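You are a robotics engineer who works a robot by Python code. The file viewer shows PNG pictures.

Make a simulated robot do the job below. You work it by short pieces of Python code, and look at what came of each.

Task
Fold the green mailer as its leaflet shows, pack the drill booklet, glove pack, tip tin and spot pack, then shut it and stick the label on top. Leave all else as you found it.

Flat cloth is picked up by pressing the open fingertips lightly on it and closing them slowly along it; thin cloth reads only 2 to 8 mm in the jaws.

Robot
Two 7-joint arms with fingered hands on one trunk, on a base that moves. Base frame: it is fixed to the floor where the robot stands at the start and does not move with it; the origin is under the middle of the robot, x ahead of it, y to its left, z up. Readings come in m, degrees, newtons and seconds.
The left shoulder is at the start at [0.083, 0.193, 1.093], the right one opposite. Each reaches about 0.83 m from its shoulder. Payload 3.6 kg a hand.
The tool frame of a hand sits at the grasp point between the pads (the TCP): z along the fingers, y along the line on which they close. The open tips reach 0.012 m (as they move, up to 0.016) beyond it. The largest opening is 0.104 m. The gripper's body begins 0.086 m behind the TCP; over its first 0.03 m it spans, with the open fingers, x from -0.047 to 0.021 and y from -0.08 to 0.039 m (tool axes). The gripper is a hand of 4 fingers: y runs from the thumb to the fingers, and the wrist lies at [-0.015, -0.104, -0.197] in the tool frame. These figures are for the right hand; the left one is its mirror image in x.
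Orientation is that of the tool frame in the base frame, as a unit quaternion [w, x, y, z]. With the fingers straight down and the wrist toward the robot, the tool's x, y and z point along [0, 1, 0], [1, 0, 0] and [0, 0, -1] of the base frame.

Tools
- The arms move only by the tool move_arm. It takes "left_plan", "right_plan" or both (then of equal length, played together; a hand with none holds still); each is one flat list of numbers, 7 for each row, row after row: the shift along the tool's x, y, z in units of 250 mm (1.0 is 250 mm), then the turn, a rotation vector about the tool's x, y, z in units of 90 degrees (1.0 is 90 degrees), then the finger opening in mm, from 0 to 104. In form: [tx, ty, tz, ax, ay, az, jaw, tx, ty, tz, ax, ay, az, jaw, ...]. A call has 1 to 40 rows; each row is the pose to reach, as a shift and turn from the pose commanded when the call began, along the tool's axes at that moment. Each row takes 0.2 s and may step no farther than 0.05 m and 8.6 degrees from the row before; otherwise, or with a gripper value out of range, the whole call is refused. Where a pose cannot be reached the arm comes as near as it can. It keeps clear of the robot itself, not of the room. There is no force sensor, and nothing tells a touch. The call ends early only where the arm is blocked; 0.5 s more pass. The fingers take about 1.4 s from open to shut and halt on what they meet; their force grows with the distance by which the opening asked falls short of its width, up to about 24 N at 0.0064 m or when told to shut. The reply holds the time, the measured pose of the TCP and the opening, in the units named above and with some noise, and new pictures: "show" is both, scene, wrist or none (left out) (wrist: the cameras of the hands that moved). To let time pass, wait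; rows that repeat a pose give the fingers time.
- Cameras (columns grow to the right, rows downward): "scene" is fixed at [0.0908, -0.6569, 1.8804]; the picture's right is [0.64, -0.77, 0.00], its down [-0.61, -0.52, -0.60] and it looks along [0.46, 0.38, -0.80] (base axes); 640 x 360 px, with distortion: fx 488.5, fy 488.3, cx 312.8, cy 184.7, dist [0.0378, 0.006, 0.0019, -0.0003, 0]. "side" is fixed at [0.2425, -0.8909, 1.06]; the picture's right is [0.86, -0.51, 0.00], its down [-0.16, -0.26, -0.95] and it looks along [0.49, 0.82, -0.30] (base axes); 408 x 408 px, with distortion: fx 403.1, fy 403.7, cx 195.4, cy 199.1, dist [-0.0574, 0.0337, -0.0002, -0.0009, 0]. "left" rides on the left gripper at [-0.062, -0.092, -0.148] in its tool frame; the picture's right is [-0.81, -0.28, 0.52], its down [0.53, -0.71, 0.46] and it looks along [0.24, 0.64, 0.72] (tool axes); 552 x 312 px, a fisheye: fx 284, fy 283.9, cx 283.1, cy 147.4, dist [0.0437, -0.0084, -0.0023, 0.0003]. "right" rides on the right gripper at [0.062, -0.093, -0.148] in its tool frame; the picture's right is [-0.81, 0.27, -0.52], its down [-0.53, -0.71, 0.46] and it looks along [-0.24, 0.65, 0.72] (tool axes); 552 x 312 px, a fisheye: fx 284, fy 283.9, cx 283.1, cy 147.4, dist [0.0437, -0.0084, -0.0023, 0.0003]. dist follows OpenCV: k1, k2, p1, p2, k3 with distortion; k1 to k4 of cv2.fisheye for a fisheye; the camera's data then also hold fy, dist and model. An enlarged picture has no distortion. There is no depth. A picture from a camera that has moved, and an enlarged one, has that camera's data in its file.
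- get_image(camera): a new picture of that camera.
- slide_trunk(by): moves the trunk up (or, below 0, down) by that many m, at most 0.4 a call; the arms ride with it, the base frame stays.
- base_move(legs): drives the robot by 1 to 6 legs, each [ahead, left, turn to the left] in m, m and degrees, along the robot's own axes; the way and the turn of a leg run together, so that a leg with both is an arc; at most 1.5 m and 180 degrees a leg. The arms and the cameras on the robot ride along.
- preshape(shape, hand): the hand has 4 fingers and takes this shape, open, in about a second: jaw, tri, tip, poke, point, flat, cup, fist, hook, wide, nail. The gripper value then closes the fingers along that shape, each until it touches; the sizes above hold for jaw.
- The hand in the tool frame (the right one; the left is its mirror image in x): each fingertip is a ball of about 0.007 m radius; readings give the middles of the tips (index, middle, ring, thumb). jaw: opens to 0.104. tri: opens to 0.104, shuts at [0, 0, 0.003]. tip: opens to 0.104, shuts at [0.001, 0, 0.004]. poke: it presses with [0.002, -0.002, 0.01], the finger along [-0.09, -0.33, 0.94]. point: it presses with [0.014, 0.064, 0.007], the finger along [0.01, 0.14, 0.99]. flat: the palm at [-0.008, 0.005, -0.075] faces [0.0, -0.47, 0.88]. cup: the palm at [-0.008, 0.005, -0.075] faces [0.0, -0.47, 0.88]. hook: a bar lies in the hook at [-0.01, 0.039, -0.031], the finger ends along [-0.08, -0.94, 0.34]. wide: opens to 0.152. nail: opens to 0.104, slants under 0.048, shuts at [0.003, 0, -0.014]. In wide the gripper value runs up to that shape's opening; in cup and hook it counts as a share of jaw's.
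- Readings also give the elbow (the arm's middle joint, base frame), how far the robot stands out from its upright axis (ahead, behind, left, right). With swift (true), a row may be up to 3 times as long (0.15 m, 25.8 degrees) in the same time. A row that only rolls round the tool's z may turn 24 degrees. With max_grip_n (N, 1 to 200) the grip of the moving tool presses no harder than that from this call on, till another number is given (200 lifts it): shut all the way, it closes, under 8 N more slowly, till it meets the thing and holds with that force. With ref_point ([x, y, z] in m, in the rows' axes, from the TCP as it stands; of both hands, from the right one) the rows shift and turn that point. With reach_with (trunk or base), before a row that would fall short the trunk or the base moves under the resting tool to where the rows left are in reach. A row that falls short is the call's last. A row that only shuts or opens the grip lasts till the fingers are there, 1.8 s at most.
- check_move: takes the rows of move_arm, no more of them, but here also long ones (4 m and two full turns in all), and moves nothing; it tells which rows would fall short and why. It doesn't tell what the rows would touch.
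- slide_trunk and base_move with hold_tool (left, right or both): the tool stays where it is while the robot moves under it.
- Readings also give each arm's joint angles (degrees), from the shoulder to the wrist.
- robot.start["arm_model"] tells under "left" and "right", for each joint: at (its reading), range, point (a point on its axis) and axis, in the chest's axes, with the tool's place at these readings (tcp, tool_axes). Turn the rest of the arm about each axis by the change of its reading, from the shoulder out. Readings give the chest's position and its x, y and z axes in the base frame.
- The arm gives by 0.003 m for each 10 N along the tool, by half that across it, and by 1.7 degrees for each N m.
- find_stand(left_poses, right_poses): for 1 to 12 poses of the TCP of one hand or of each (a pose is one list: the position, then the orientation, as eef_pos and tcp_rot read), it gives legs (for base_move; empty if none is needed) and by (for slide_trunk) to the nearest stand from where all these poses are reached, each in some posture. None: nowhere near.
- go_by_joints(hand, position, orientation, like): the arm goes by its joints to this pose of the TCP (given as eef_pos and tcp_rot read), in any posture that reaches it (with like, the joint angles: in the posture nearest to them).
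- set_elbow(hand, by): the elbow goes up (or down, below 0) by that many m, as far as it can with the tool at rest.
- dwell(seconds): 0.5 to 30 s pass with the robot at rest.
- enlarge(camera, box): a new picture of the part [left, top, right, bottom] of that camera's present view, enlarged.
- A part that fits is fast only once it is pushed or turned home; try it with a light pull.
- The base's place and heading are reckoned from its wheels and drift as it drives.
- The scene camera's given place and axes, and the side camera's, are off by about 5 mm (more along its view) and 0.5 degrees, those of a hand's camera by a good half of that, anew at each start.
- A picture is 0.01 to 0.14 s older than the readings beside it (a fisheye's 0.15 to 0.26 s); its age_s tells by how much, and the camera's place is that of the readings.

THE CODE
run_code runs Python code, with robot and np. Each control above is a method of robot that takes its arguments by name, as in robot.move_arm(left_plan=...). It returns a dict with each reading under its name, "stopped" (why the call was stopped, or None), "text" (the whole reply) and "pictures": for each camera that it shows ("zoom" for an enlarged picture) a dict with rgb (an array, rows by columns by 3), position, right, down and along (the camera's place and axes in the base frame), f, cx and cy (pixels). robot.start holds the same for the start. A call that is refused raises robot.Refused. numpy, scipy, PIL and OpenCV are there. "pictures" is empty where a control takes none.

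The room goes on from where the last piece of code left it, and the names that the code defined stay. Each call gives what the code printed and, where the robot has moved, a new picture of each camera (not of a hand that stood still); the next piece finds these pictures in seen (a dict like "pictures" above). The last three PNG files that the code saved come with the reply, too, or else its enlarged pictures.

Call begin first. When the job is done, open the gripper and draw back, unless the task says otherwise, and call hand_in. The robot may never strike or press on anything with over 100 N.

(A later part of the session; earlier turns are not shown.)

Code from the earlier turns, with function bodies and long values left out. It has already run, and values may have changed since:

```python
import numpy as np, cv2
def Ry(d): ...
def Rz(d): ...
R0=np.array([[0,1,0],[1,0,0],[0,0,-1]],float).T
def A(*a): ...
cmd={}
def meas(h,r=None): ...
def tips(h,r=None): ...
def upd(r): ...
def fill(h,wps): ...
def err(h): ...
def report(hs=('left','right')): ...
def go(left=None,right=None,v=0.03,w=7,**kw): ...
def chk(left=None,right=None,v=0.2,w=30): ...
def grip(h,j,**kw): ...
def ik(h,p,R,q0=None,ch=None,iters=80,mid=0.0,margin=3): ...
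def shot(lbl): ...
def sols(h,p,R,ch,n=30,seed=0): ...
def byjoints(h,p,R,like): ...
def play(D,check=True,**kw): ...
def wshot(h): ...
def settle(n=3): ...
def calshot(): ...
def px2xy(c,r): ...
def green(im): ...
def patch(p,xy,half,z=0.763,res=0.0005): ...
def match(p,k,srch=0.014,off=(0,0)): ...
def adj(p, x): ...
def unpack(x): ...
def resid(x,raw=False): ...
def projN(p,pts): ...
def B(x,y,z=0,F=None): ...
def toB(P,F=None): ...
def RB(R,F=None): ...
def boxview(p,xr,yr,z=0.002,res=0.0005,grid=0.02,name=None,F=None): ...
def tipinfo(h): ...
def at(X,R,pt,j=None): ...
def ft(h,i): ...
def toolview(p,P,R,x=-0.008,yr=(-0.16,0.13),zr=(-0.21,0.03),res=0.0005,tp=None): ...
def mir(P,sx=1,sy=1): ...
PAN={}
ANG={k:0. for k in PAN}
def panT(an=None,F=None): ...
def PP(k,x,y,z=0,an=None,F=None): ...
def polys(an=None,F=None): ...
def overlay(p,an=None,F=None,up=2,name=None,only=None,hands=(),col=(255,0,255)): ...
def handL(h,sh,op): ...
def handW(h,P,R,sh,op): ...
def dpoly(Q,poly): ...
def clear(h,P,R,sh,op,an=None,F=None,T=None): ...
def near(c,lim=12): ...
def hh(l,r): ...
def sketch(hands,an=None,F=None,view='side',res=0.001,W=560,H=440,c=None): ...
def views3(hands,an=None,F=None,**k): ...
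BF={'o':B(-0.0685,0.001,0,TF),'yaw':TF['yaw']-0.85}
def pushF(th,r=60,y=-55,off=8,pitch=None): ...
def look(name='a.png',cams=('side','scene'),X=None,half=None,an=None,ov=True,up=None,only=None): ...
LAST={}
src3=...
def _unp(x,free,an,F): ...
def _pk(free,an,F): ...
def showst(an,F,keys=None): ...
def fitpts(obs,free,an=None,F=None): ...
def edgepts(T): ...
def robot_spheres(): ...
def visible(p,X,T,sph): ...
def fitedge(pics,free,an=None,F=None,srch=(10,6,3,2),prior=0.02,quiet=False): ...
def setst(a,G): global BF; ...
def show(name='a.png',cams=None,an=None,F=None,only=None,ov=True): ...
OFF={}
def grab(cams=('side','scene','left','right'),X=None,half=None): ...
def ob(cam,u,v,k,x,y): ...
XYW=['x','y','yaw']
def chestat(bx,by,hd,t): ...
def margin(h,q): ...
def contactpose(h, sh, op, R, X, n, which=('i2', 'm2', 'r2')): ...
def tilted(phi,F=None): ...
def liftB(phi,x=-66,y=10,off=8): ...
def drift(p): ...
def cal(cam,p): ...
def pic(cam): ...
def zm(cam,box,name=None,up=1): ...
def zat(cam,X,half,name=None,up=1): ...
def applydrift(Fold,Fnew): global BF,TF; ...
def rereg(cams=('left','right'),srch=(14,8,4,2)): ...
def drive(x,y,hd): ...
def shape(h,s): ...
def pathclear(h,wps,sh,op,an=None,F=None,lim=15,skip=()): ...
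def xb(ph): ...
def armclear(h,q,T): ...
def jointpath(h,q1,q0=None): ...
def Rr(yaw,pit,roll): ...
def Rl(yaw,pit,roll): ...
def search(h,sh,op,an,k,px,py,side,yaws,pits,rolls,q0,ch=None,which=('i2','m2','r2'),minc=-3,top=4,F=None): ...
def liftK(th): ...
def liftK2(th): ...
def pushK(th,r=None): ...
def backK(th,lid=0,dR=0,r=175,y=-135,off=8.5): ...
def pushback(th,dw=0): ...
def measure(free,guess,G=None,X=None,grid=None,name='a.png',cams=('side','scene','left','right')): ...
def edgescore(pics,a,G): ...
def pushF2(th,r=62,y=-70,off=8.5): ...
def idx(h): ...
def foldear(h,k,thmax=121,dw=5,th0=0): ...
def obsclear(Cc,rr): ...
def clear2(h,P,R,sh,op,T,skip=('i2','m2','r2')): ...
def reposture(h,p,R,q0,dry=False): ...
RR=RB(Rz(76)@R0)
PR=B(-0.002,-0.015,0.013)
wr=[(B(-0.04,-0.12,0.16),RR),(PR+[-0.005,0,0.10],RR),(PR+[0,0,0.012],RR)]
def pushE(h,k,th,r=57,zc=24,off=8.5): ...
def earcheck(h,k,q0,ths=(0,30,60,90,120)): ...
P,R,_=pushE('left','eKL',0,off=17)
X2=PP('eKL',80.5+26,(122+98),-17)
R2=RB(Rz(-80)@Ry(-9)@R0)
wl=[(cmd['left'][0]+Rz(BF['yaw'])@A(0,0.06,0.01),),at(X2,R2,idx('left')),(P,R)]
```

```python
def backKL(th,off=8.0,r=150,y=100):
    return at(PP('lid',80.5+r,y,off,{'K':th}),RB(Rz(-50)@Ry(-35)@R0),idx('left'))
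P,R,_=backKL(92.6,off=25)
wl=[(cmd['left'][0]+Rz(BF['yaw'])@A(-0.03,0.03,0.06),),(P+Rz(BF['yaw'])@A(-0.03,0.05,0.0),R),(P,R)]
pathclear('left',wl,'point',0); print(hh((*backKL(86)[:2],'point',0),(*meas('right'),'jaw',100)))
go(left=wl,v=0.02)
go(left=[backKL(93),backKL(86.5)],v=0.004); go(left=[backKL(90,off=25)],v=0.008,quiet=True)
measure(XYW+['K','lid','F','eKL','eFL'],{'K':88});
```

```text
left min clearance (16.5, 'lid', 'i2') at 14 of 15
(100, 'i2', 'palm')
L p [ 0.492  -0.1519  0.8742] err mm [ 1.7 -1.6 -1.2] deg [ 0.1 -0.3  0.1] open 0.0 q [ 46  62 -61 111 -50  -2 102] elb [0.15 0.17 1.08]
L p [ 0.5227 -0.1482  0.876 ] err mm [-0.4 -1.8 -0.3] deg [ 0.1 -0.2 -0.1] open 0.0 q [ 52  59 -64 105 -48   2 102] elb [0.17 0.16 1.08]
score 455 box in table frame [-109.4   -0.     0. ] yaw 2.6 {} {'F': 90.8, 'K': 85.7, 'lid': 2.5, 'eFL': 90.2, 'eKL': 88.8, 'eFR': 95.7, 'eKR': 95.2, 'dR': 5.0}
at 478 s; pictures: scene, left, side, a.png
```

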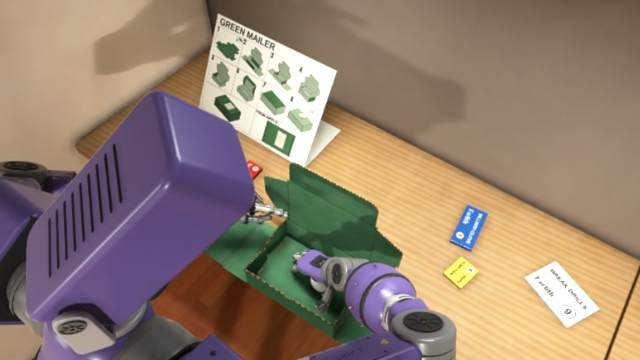

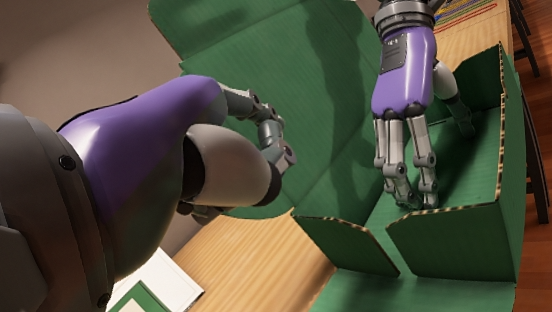

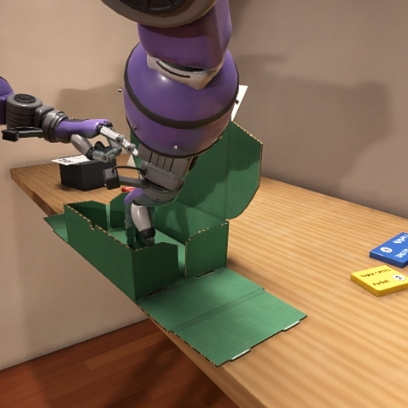

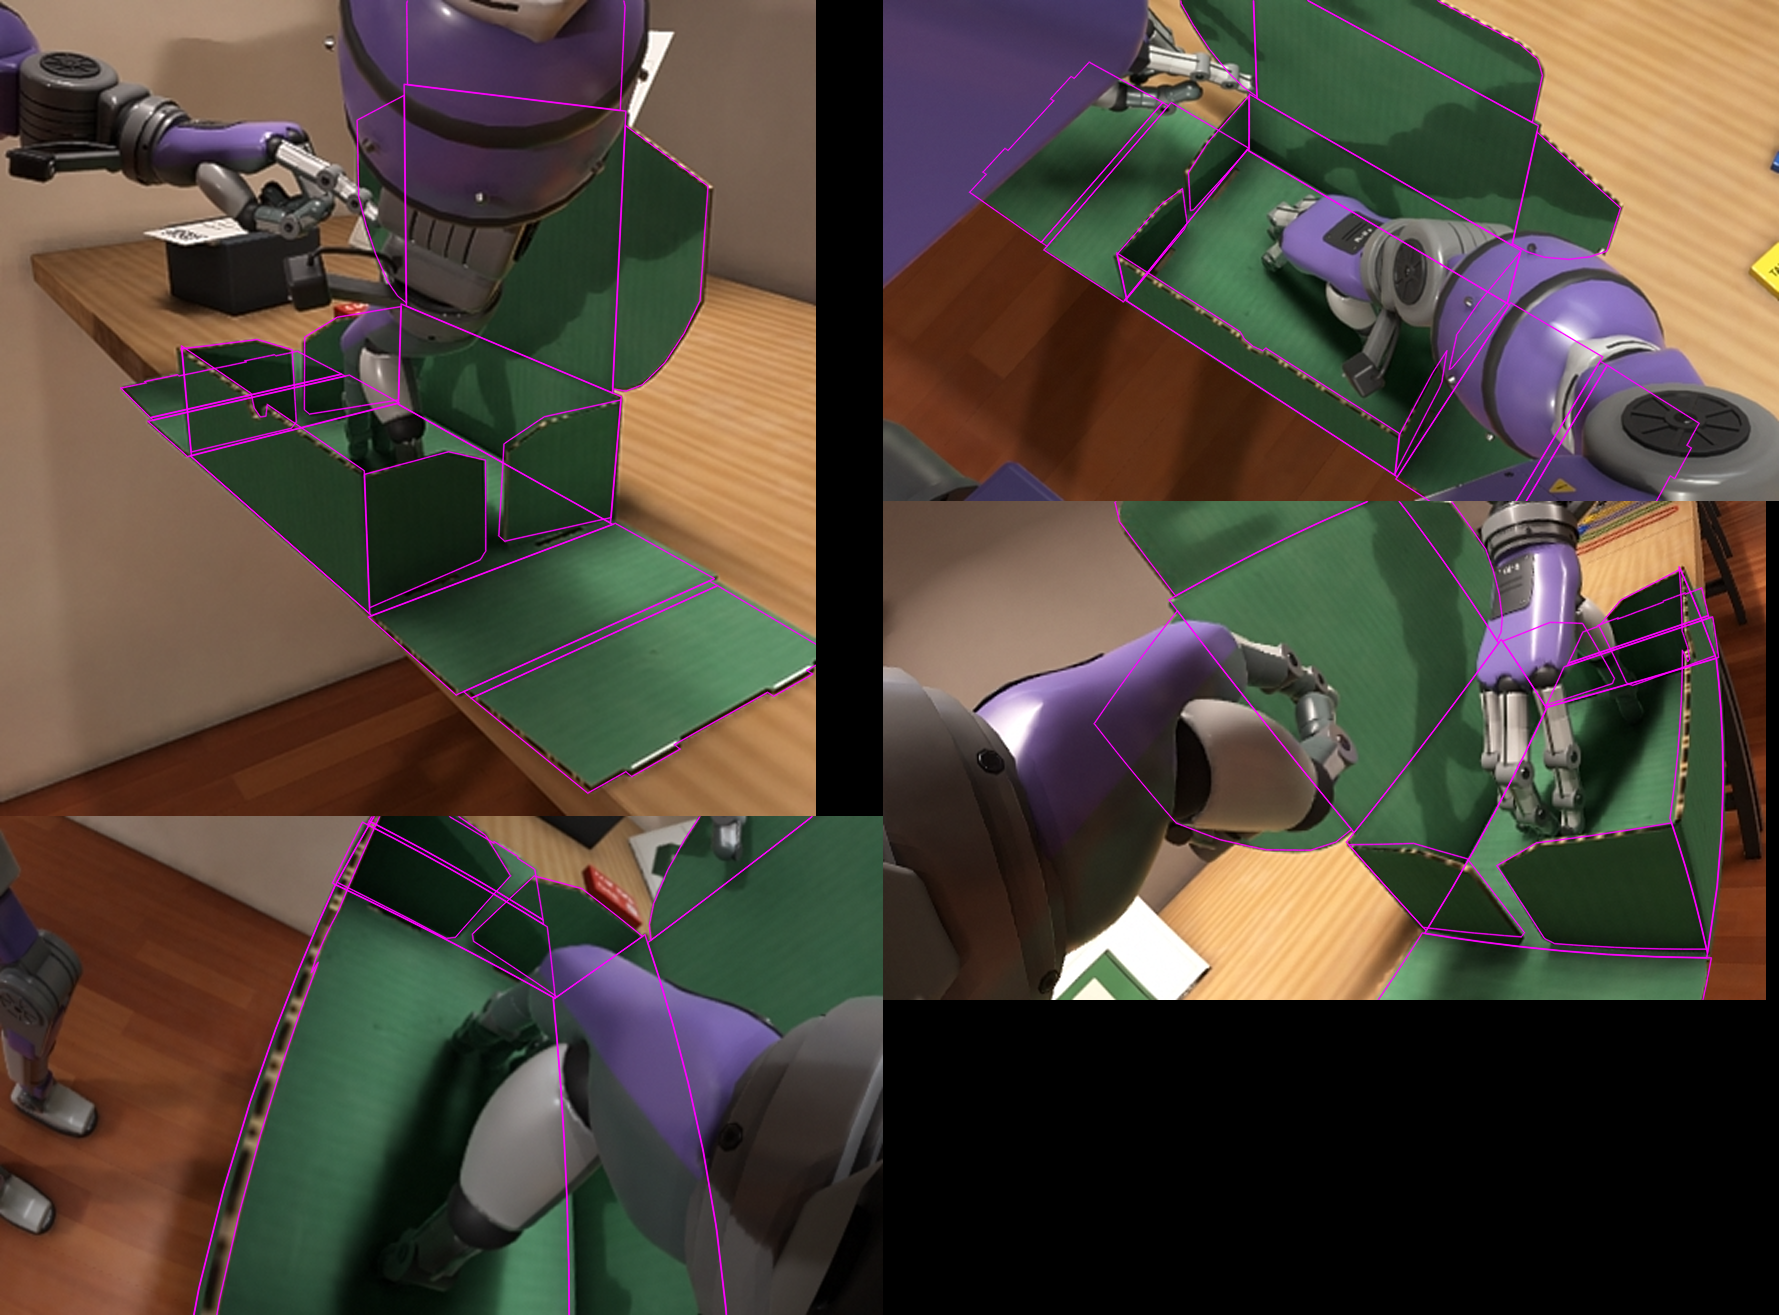

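```python
Rn=RB(Rz(-80)@Ry(3)@R0)
def nudF(th,off=8,h=68): return at(PP('F',-80.5-h,92,off,{'F':th}),Rn,idx('left'))
P,R,_=nudF(90.8,off=18)
wl=[(cmd['left'][0]+Rz(BF['yaw'])@A(-0.04,0.02,0.0),),(P+[0,0,0.04],R),(P,R)]
pathclear('left',wl,'point',0); print(hh((P,R,'point',0),(*meas('right'),'jaw',100)),near(clear('left',*nudF(90.8)[:2],'point',0)))
go(left=wl,v=0.015)
go(left=[nudF(88.0)],v=0.002); print(toB(tips('left')[0])*1000)
go(left=[nudF(90.8,off=18),(P+[0,0,0.04],R),(P+Rz(BF['yaw'])@A(0,0.07,0.07),R)],v=0.01,quiet=True)
measure(XYW+['K','lid','F','eKL','eFL','eKR','eFR'],{'F':89});
```

```text
left min clearance (9.8, 'F', 'i2') at 14 of 15
(70, 'i2', 'i0') F:-0(i2)
L p [ 0.4012 -0.1525  0.8335] err mm [-1.6 -0.5  0.3] deg [ 0.1 -0.1 -0.1] open 0.0 q [ 114   49 -135  116   76  -17   -9] elb [0.29 0.14 1.22]
L p [ 0.3903 -0.1544  0.8345] err mm [ 0.7 -0.8  0.8] deg [ 0.1 -0.1 -0.1] open 0.0 q [ 105   55 -123  118   72  -25  -10] elb [0.26 0.15 1.2 ]
[-74.3448  92.1505  69.8088]
score 447 box in table frame [-108.8   -0.1    0. ] yaw 2.6 {} {'F': 89.2, 'K': 86.0, 'lid': 2.3, 'eFL': 89.7, 'eKL': 88.9, 'eFR': 96.1, 'eKR': 93.0, 'dR': 5.0}
at 489 s; pictures: scene, left, side, a.png
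```

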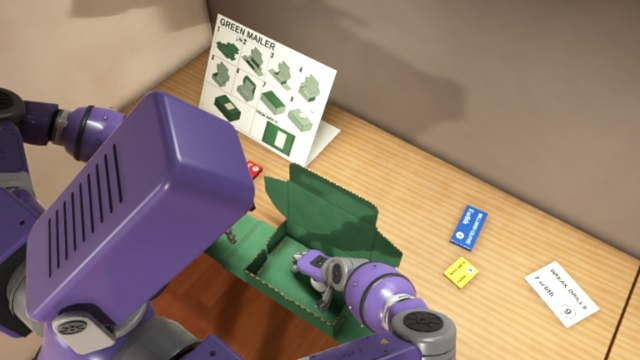

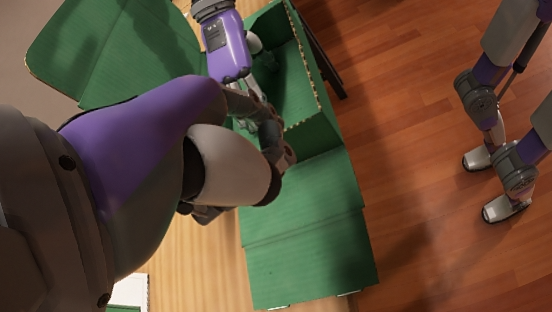

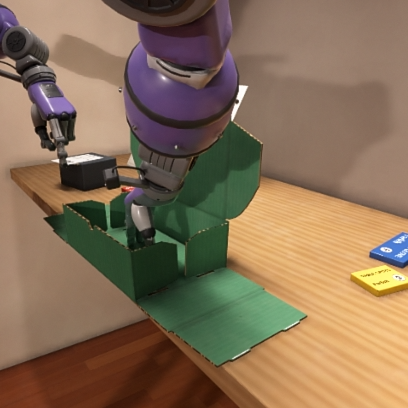

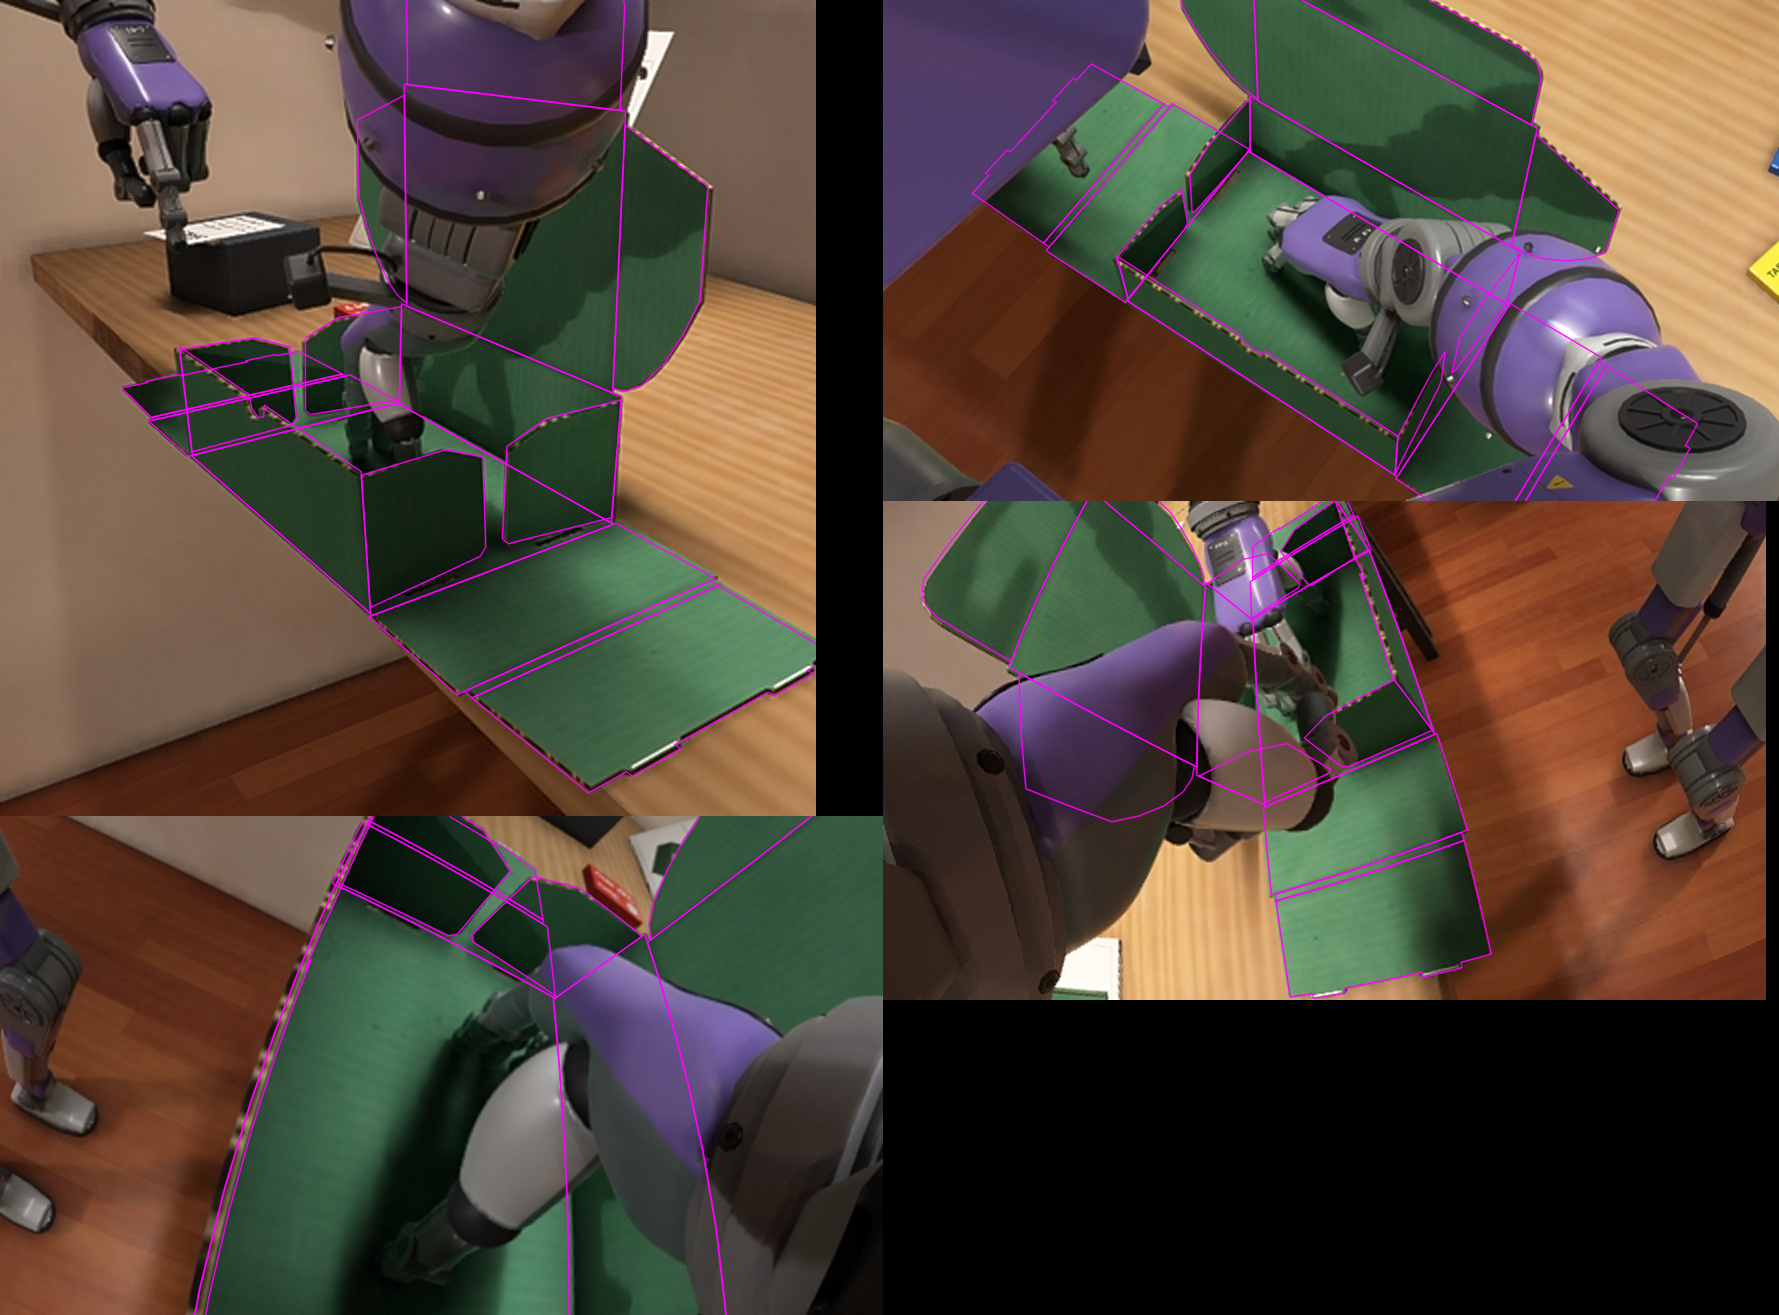

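```python
def snap(h,P,R,sh,op,an,keys,n,gap=0.0):
    # slide the hand along n until it just touches the panels in keys
    T=panT(an); Cc,rr,nm=handL(h,sh,op)
    def f(t):
        W=Cc@R.T+P+n*t; return min((dpoly((W-T[k][1])@T[k][0],PAN[k][3])-rr-0.001).min() for k in keys)-gap
    t=0.04
    for _ in range(60):
        d=f(t)
        if d<2e-4 or t<-0.02: break
        t-=d
    return P+n*t
def raiseS(h,th,bend=0,gap=0.0):
    s=1 if h=='left' else -1; n_='L' if s>0 else 'R'; an={'S'+n_:th,'P'+n_:bend/2,'I'+n_:bend/2}
    x=np.interp(th,[0,20,45,70,90],[-62,-54,-35,-15,-10]); yaw=np.interp(th,[0,20,45,70,90],[25,35,65,85,88]); pit=np.interp(th,[0,20,45,70,90],[-52,-50,-42,-35,-35])
    R=RB(Rz(-s*yaw)@Ry(pit)@R0); P=at(PP('I'+n_,x,s*252,-8,an),R,idx(h))[0]
    P=snap(h,P,R,'point',0,an,['S'+n_,'I'+n_],-panT(an)['I'+n_][0][:,2],gap); return (P,R,None),an
q0=[10,30,-30,100,60,-30,-30]
for th in (0,10,20,32,45,58,70,90):
    (P,R,_),an=raiseS('left',th,min(10,th/2)); q,e=ik('left',P,R,q0,mid=0.1); q0=q
    print(th,np.round(toB(P+R@idx('left'))*1000),near(clear('left',P,R,'point',0,an)),obsclear(*handW('left',P,R,'point',0)[:2])[:2],np.round(q),round(e,4),armclear('left',q,panT(an)))
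(P,R,_),an=raiseS('left',0,gap=0.008)
wl=[(cmd['left'][0]+Rz(BF['yaw'])@A(-0.08,0.05,0.0),RB(Rz(-55)@Ry(-15)@R0)),(P+Rz(BF['yaw'])@A(-0.06,0.02,0.08),R),(P+Rz(BF['yaw'])@A(-0.045,0.01,0.0),R),(P,R)]
pathclear('left',wl,'point',0); chk(left=wl+[raiseS('left',t)[0] for t in (10,20,45,70,90)]);
```

```text
0 [-62. 252. -19.] IL:0(i1) (174.7, 'holder') [ 12.  45. -56.  69.  50.  62.  -8.] 0.0 (188, 'IL')
10 [-58. 254.   9.] IL:0(i1) table:12(i2) (164.6, 'holder') [ 12.  52. -55.  77.  47.  57.  -6.] 0.0 (187, 'IL')
20 [-54. 248.  40.] IL:-0(i1) (160.4, 'holder') [ 12.  58. -53.  85.  46.  53.  -4.] 0.0 (173, 'table')
32 [-45. 234.  68.] IL:-0(i1) (139.5, 'holder') [ 22.  66. -59.  88.  31.  47.  13.] 0.0 (134, 'table')
45 [-35. 216.  92.] IL:-0(i2) (103.3, 'holder') [ 39.  68. -66.  86.   8.  48.  37.] 0.0 (107, 'table')
58 [-25. 193. 110.] IL:-0(i2) (84.2, 'holder') [ 50.  66. -69.  85.  -9.  50.  53.] 0.0 (118, 'table')
70 [-15. 169. 122.] IL:-0(i2) (82.4, 'holder') [ 60.  61. -71.  81. -23.  56.  66.] 0.0 (143, 'table')
90 [-10. 125. 130.] IL:-0(i2) (98.4, 'holder') [ 62.  56. -70.  83. -29.  53.  71.] 0.0 (151, 'table')
left min clearance (8.1, 'IL', 'i1') at 26 of 27
every row is in reach
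left fingertips at the last pose, as now bent (base frame): [[0.455, -0.169, 0.89], [0.465, -0.078, 0.897], [0.479, -0.07, 0.9], [0.445, -0.13, 0.895]]
at 491 s; pictures: scene, side
```

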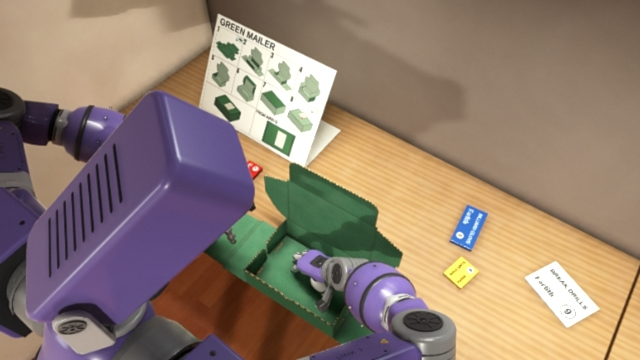

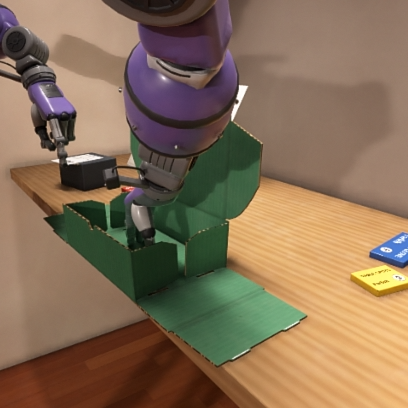

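```python
go(left=wl,v=0.02)
go(left=[raiseS('left',t,min(10,t/2))[0] for t in (0,10,20,32,45,58)],v=0.006)
print(err('right'))
measure(XYW+['SL','IL','K','F'],{'SL':58,'PL':5,'IL':5},X=B(0,0.08,0.06));
```

```text
L p [ 0.3582 -0.0298  0.6839] err mm [1.6 2.2 0.4] deg [-0.1  0.1 -0.3] open 0.0 q [   1    6   22   65  133  -62 -138] elb [-0.01 -0.06  0.94]
L p [ 0.4296 -0.0627  0.832 ] err mm [ 1.4 -2.2  0.1] deg [ 0.1  0.2 -0. ] open 0.0959 q [ 19  40  -6  84 118 -69 -95] elb [0.09 0.1  0.99]
(array([-0.8673,  2.3031,  6.4   ]), array([ 1.3385, -0.6548,  0.2415]))
score 482 box in table frame [-109.1   -0.4    0. ] yaw 2.7 {} {'F': 89.5, 'K': 85.9, 'lid': 2.3, 'eFL': 89.7, 'eKL': 88.9, 'SL': 56.6, 'PL': 5.0, 'IL': 11.8, 'eFR': 96.1, 'eKR': 93.0, 'dR': 5.0}
at 508 s; pictures: scene, left, side, a.png
```

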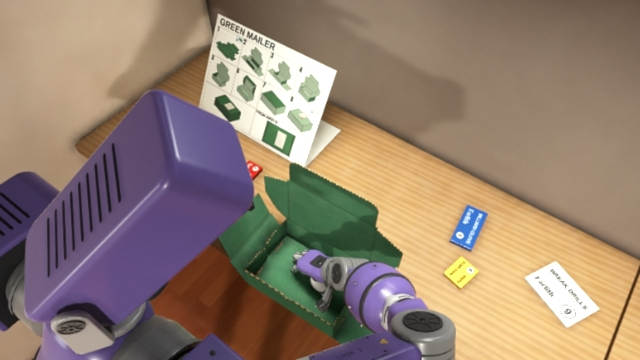

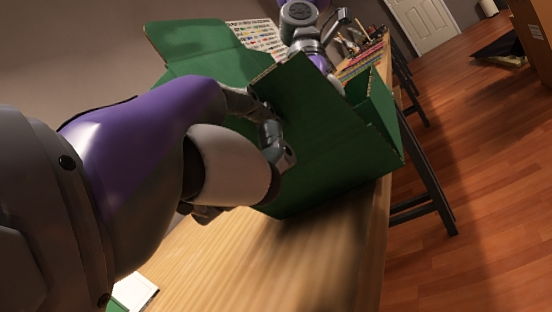

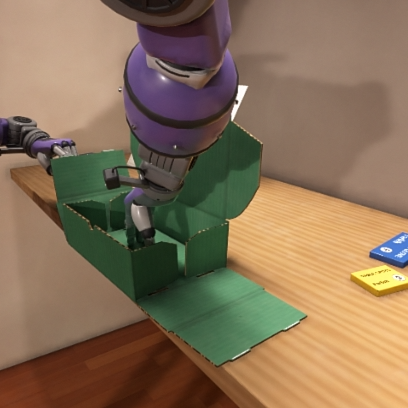

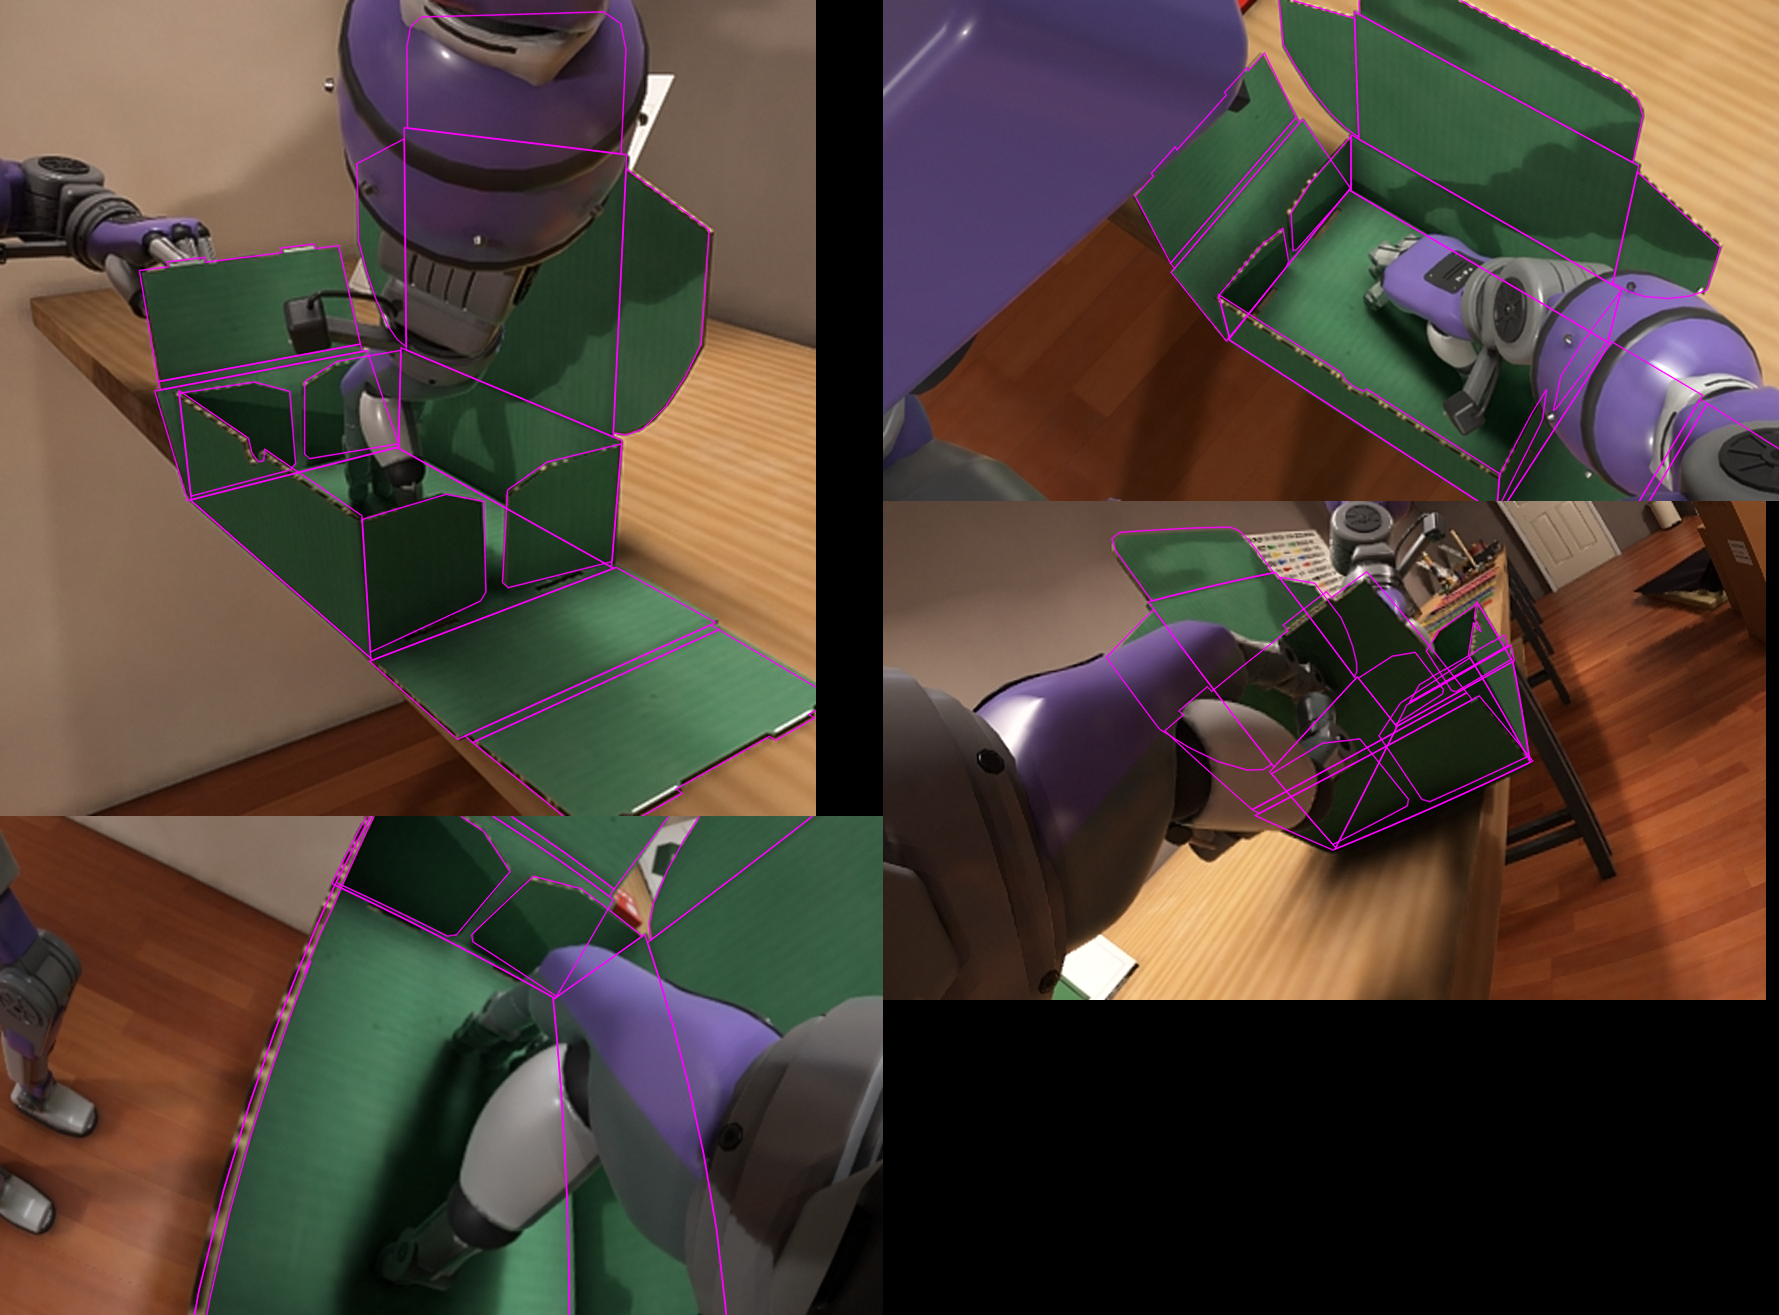

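```python
go(left=[raiseS('left',t,b)[0] for t,b in ((70,17),(80,18),(90,20))],v=0.005)
measure(XYW+['SL','PL','IL','K','F','lid','dL'],{'SL':89,'PL':10,'IL':11},X=B(0,0.08,0.06));
upd(robot.dwell(seconds=6));
```

```text
L p [ 0.463  -0.1337  0.8546] err mm [ 1.1 -0.6  0.3] deg [-0.2 -0.1  0.2] open 0.0959 q [ 35  36 -18  84 110 -74 -87] elb [0.16 0.08 0.99]
score 448 box in table frame [-108.9   -0.4    0. ] yaw 2.8 {} {'F': 89.2, 'K': 87.1, 'lid': 0.4, 'eFL': 89.7, 'eKL': 88.9, 'dL': -0.2, 'SL': 87.7, 'PL': 60.9, 'IL': -38.6, 'eFR': 96.1, 'eKR': 93.0, 'dR': 5.0}
at 522 s; pictures: scene, left, side, a.png
```

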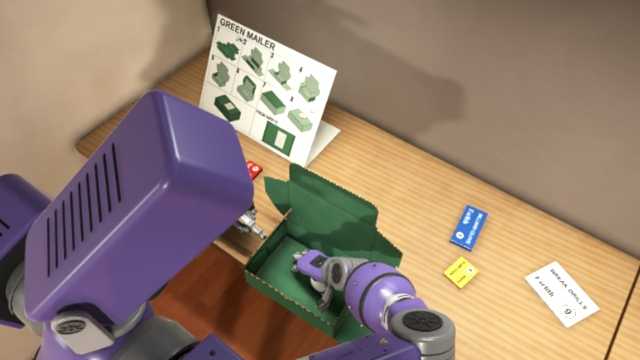

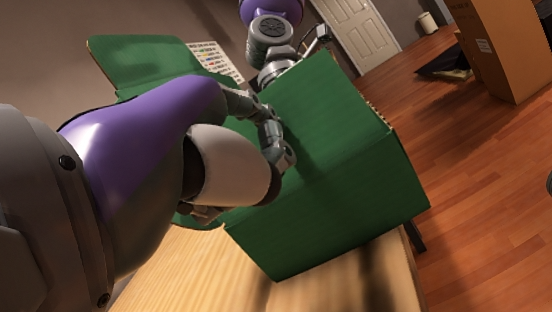

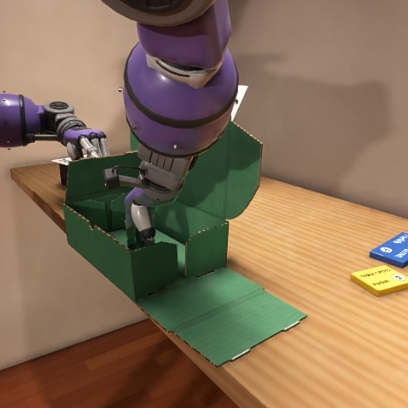

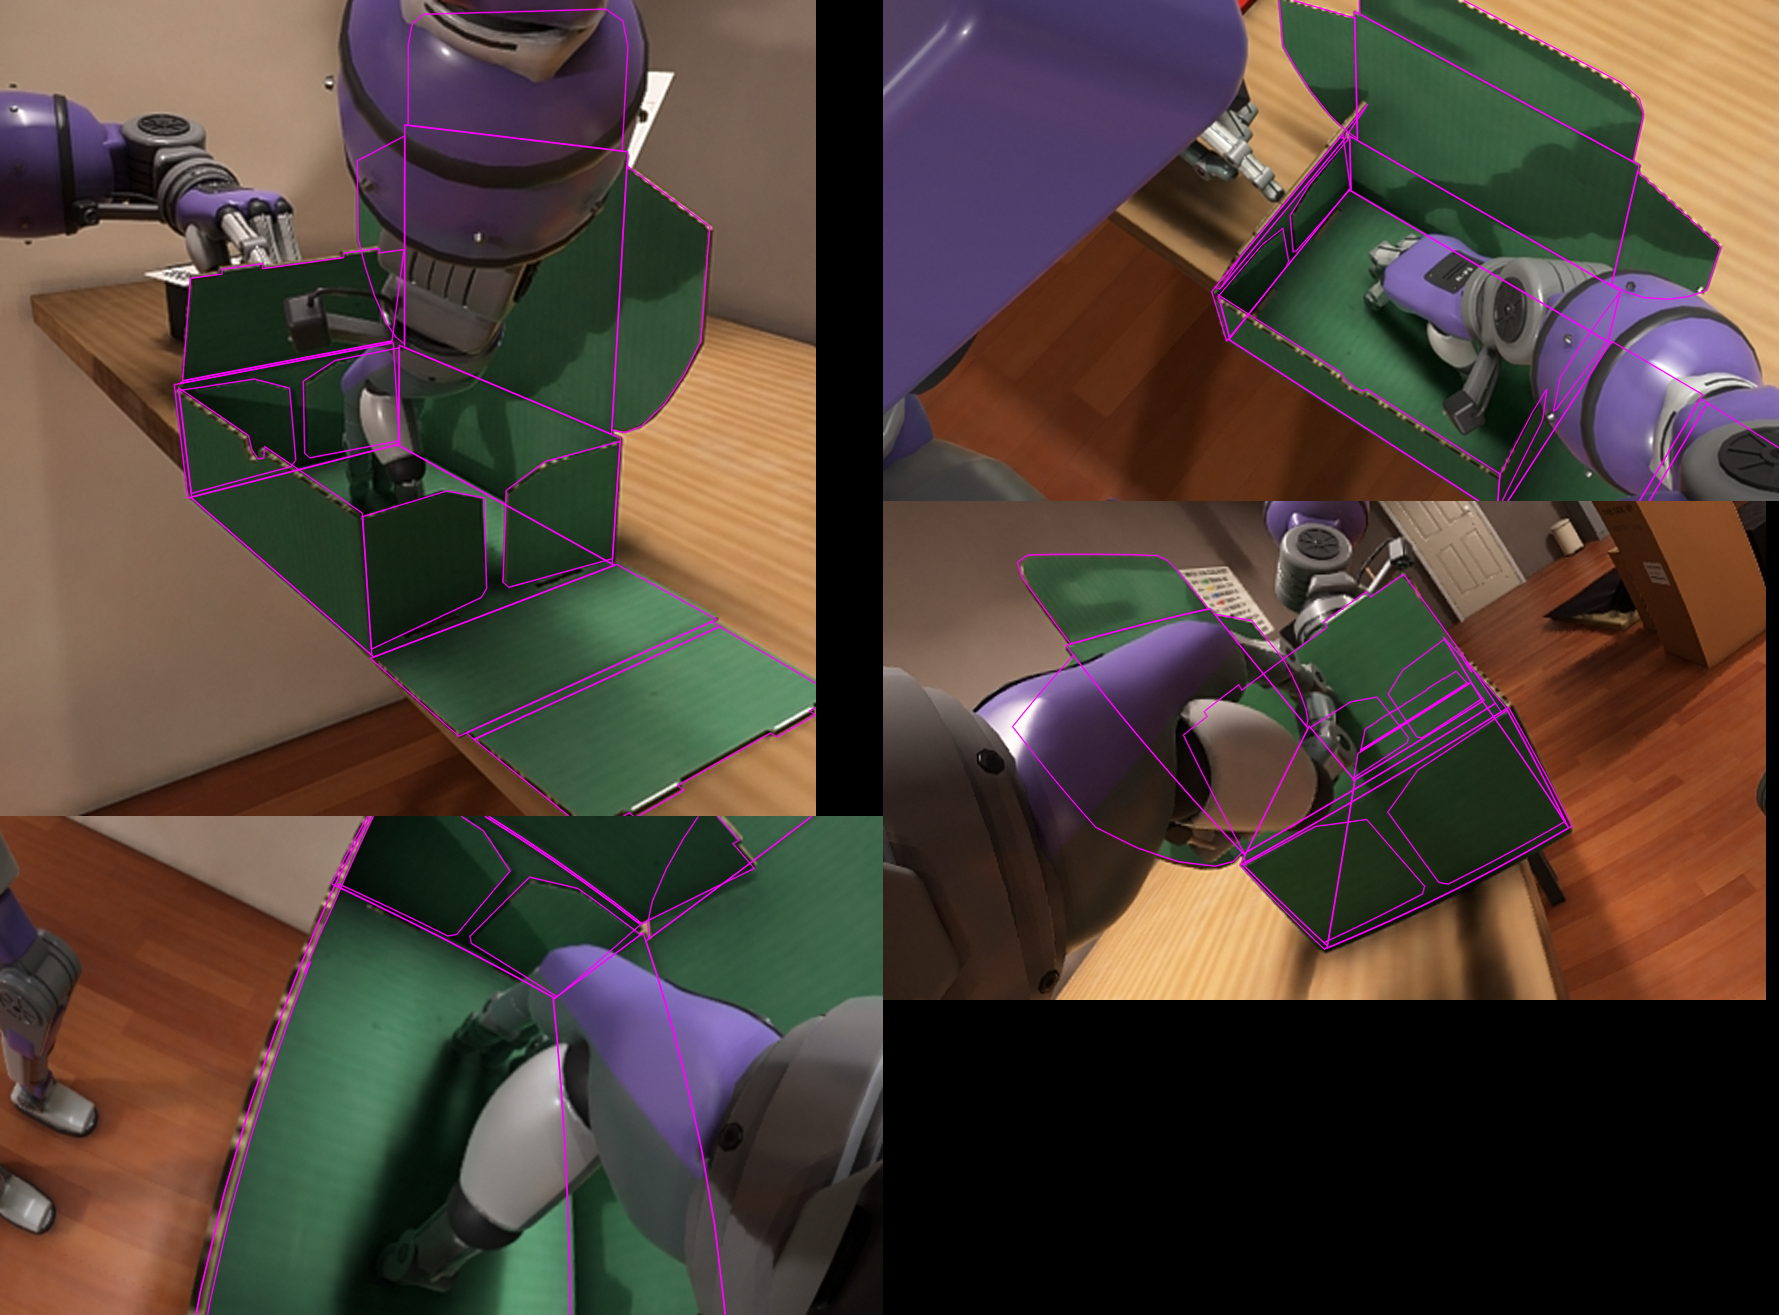

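```python
src3=src3.replace("        else: an[k]=v\n","        elif k in('BL','BR'): an['P'+k[1]]=an['I'+k[1]]=v/2\n        else: an[k]=v\n").replace("else an[k] for k in free]","else an['P'+k[1]]+an['I'+k[1]] if k in('BL','BR') else an[k] for k in free]")
_L,_O=dict(LAST),dict(OFF); exec(src3); LAST.update(_L); OFF.update(_O); open('lib3.py','w').write(src3)
ANG.update(PL=11,IL=11)
go(left=[raiseS('left',t,b)[0] for t,b in ((80,16),(70,12),(58,8),(50,5))],v=0.01,quiet=True)
go(left=[(cmd['left'][0]+Rz(BF['yaw'])@A(-0.02,0.03,0.06),),(B(-0.08,0.26,0.22),RB(Rz(-55)@Ry(-10)@R0))],v=0.02)
measure(XYW+['SL','BL'],{'PL':5,'IL':5},X=B(0,0.08,0.06),grid=[{'SL':v} for v in (55,63,71)]);
shape('left','jaw'); grip('left',80,quiet=True)
Rq=RB(Ry(16)@Rz(70)@R0); thP=A(0,-0.059,0.002)
for x in (-0.066,-0.070,-0.074): print(x,near(clear('right',*at(B(x,-0.088,0.018),Rq,thP)[:2],'jaw',104),12))
```

```text
L p [ 0.3684 -0.0537  0.9797] err mm [-0.9 -1.4 -1.3] deg [-0.  -0.1 -0.3] open 0.0959 q [-22  76  30 138  86 -43 -18] elb [0.04 0.2  1.17]
score 505 box in table frame [-108.9   -0.6    0. ] yaw 2.8 {} {'F': 89.2, 'K': 87.1, 'lid': 0.4, 'eFL': 89.7, 'eKL': 88.9, 'dL': -0.2, 'SL': 66.9, 'PL': 2.7, 'IL': 2.7, 'eFR': 96.1, 'eKR': 93.0, 'dR': 5.0}
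-0.066 base:-8(r2) F:7(t2) table:-6(r2)
-0.07 base:-8(r2) F:3(t2) table:-6(r2)
-0.074 base:-8(r2) F:-1(t2) table:-6(r2)
at 535 s; pictures: scene, left, side, a.png
```

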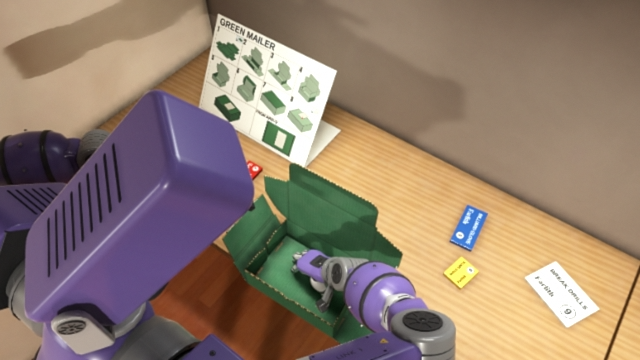

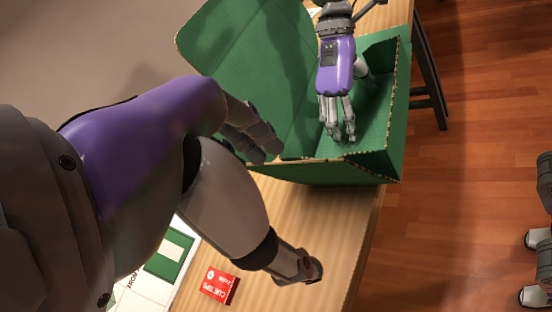

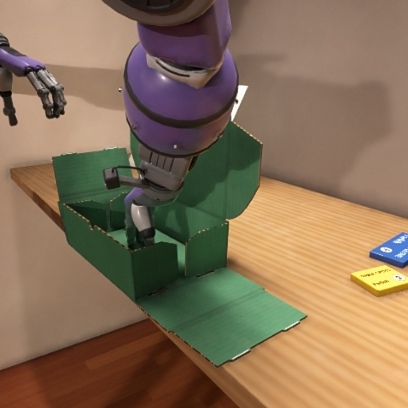

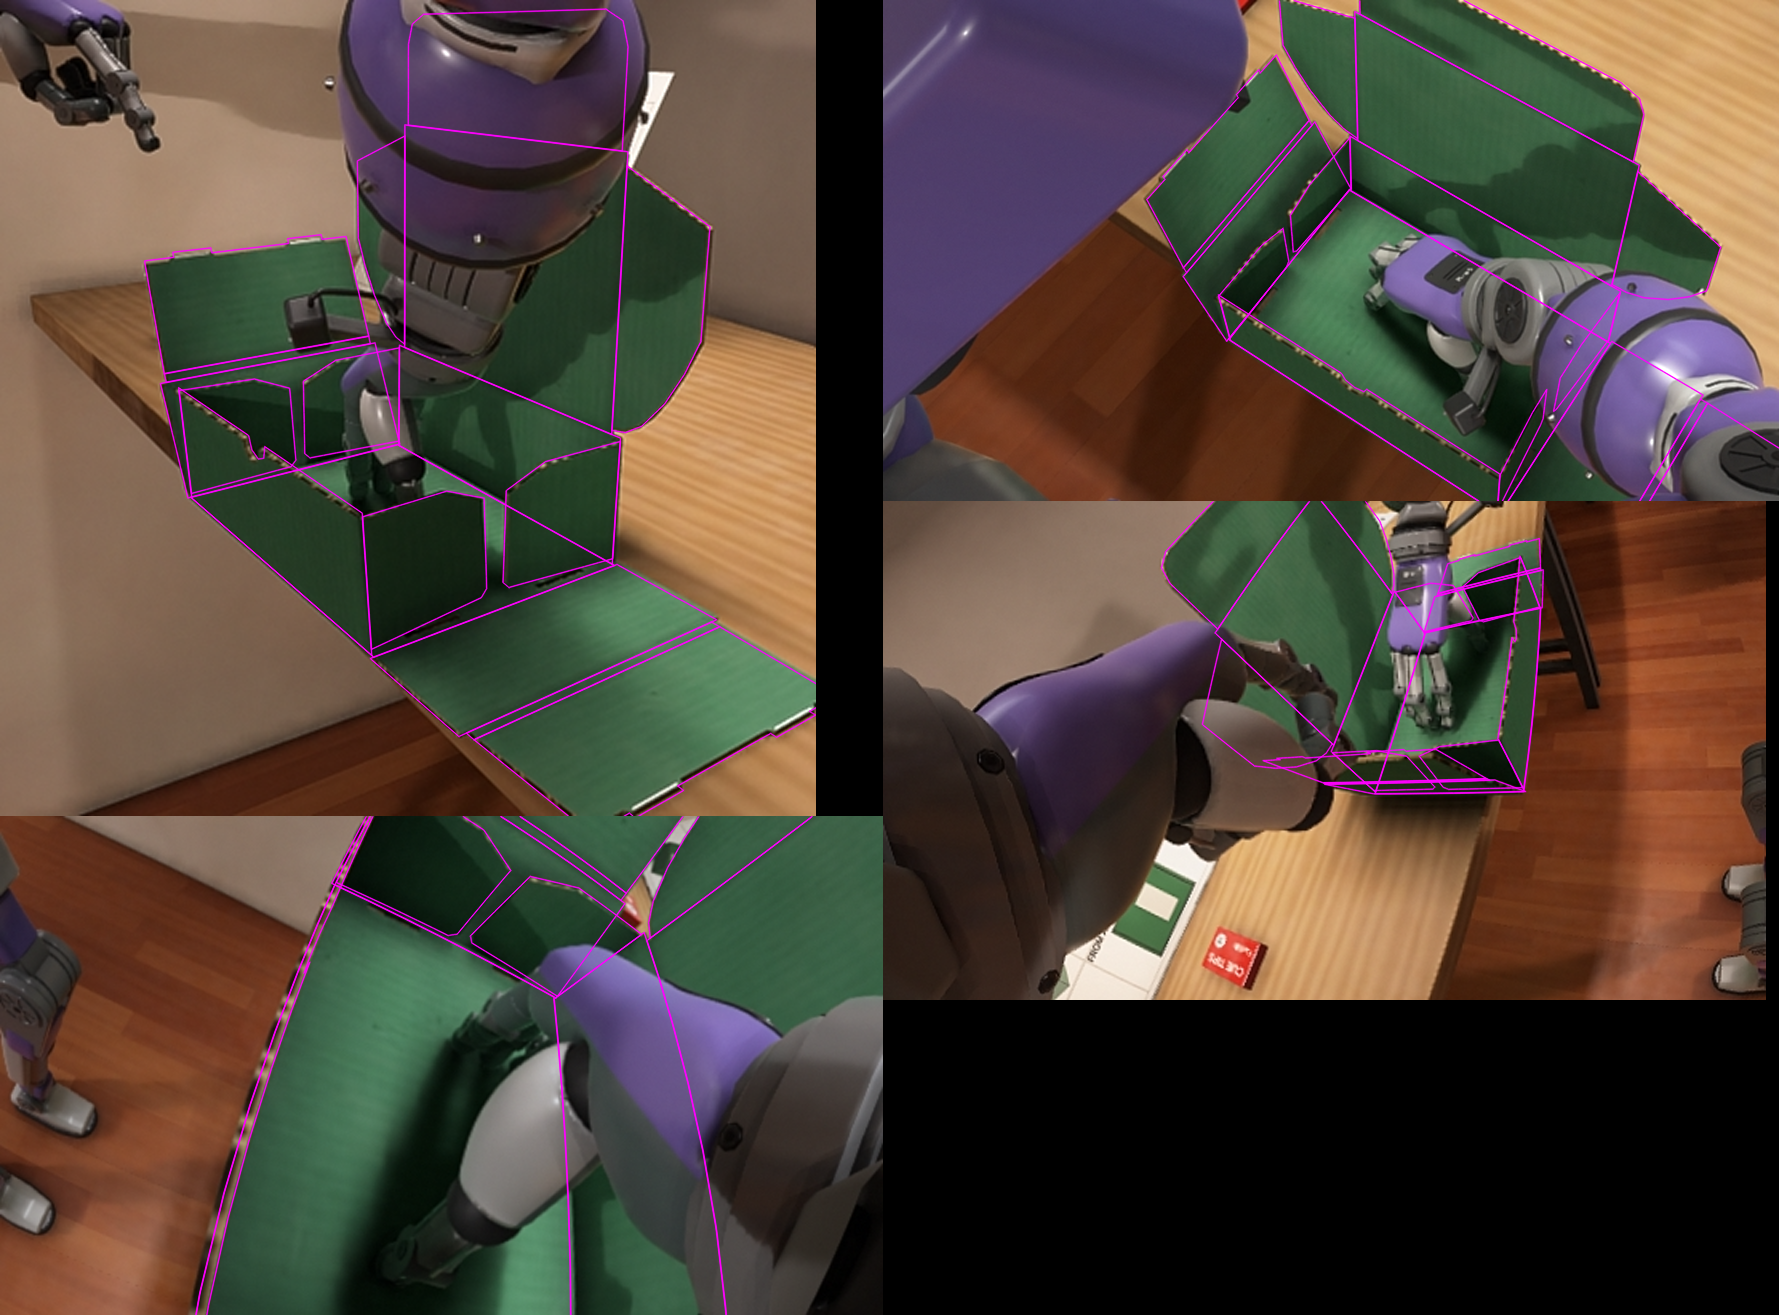

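```python
import inspect
grab(); show('a.png'); showst(ANG,BF)
```

```text
box in table frame [-108.9   -0.6    0. ] yaw 2.8 {} {'F': 89.2, 'K': 87.1, 'lid': 0.4, 'eFL': 89.7, 'eKL': 88.9, 'dL': -0.2, 'SL': 66.9, 'PL': 2.7, 'IL': 2.7, 'eFR': 96.1, 'eKR': 93.0, 'dR': 5.0}
at 537 s; pictures: a.png
```

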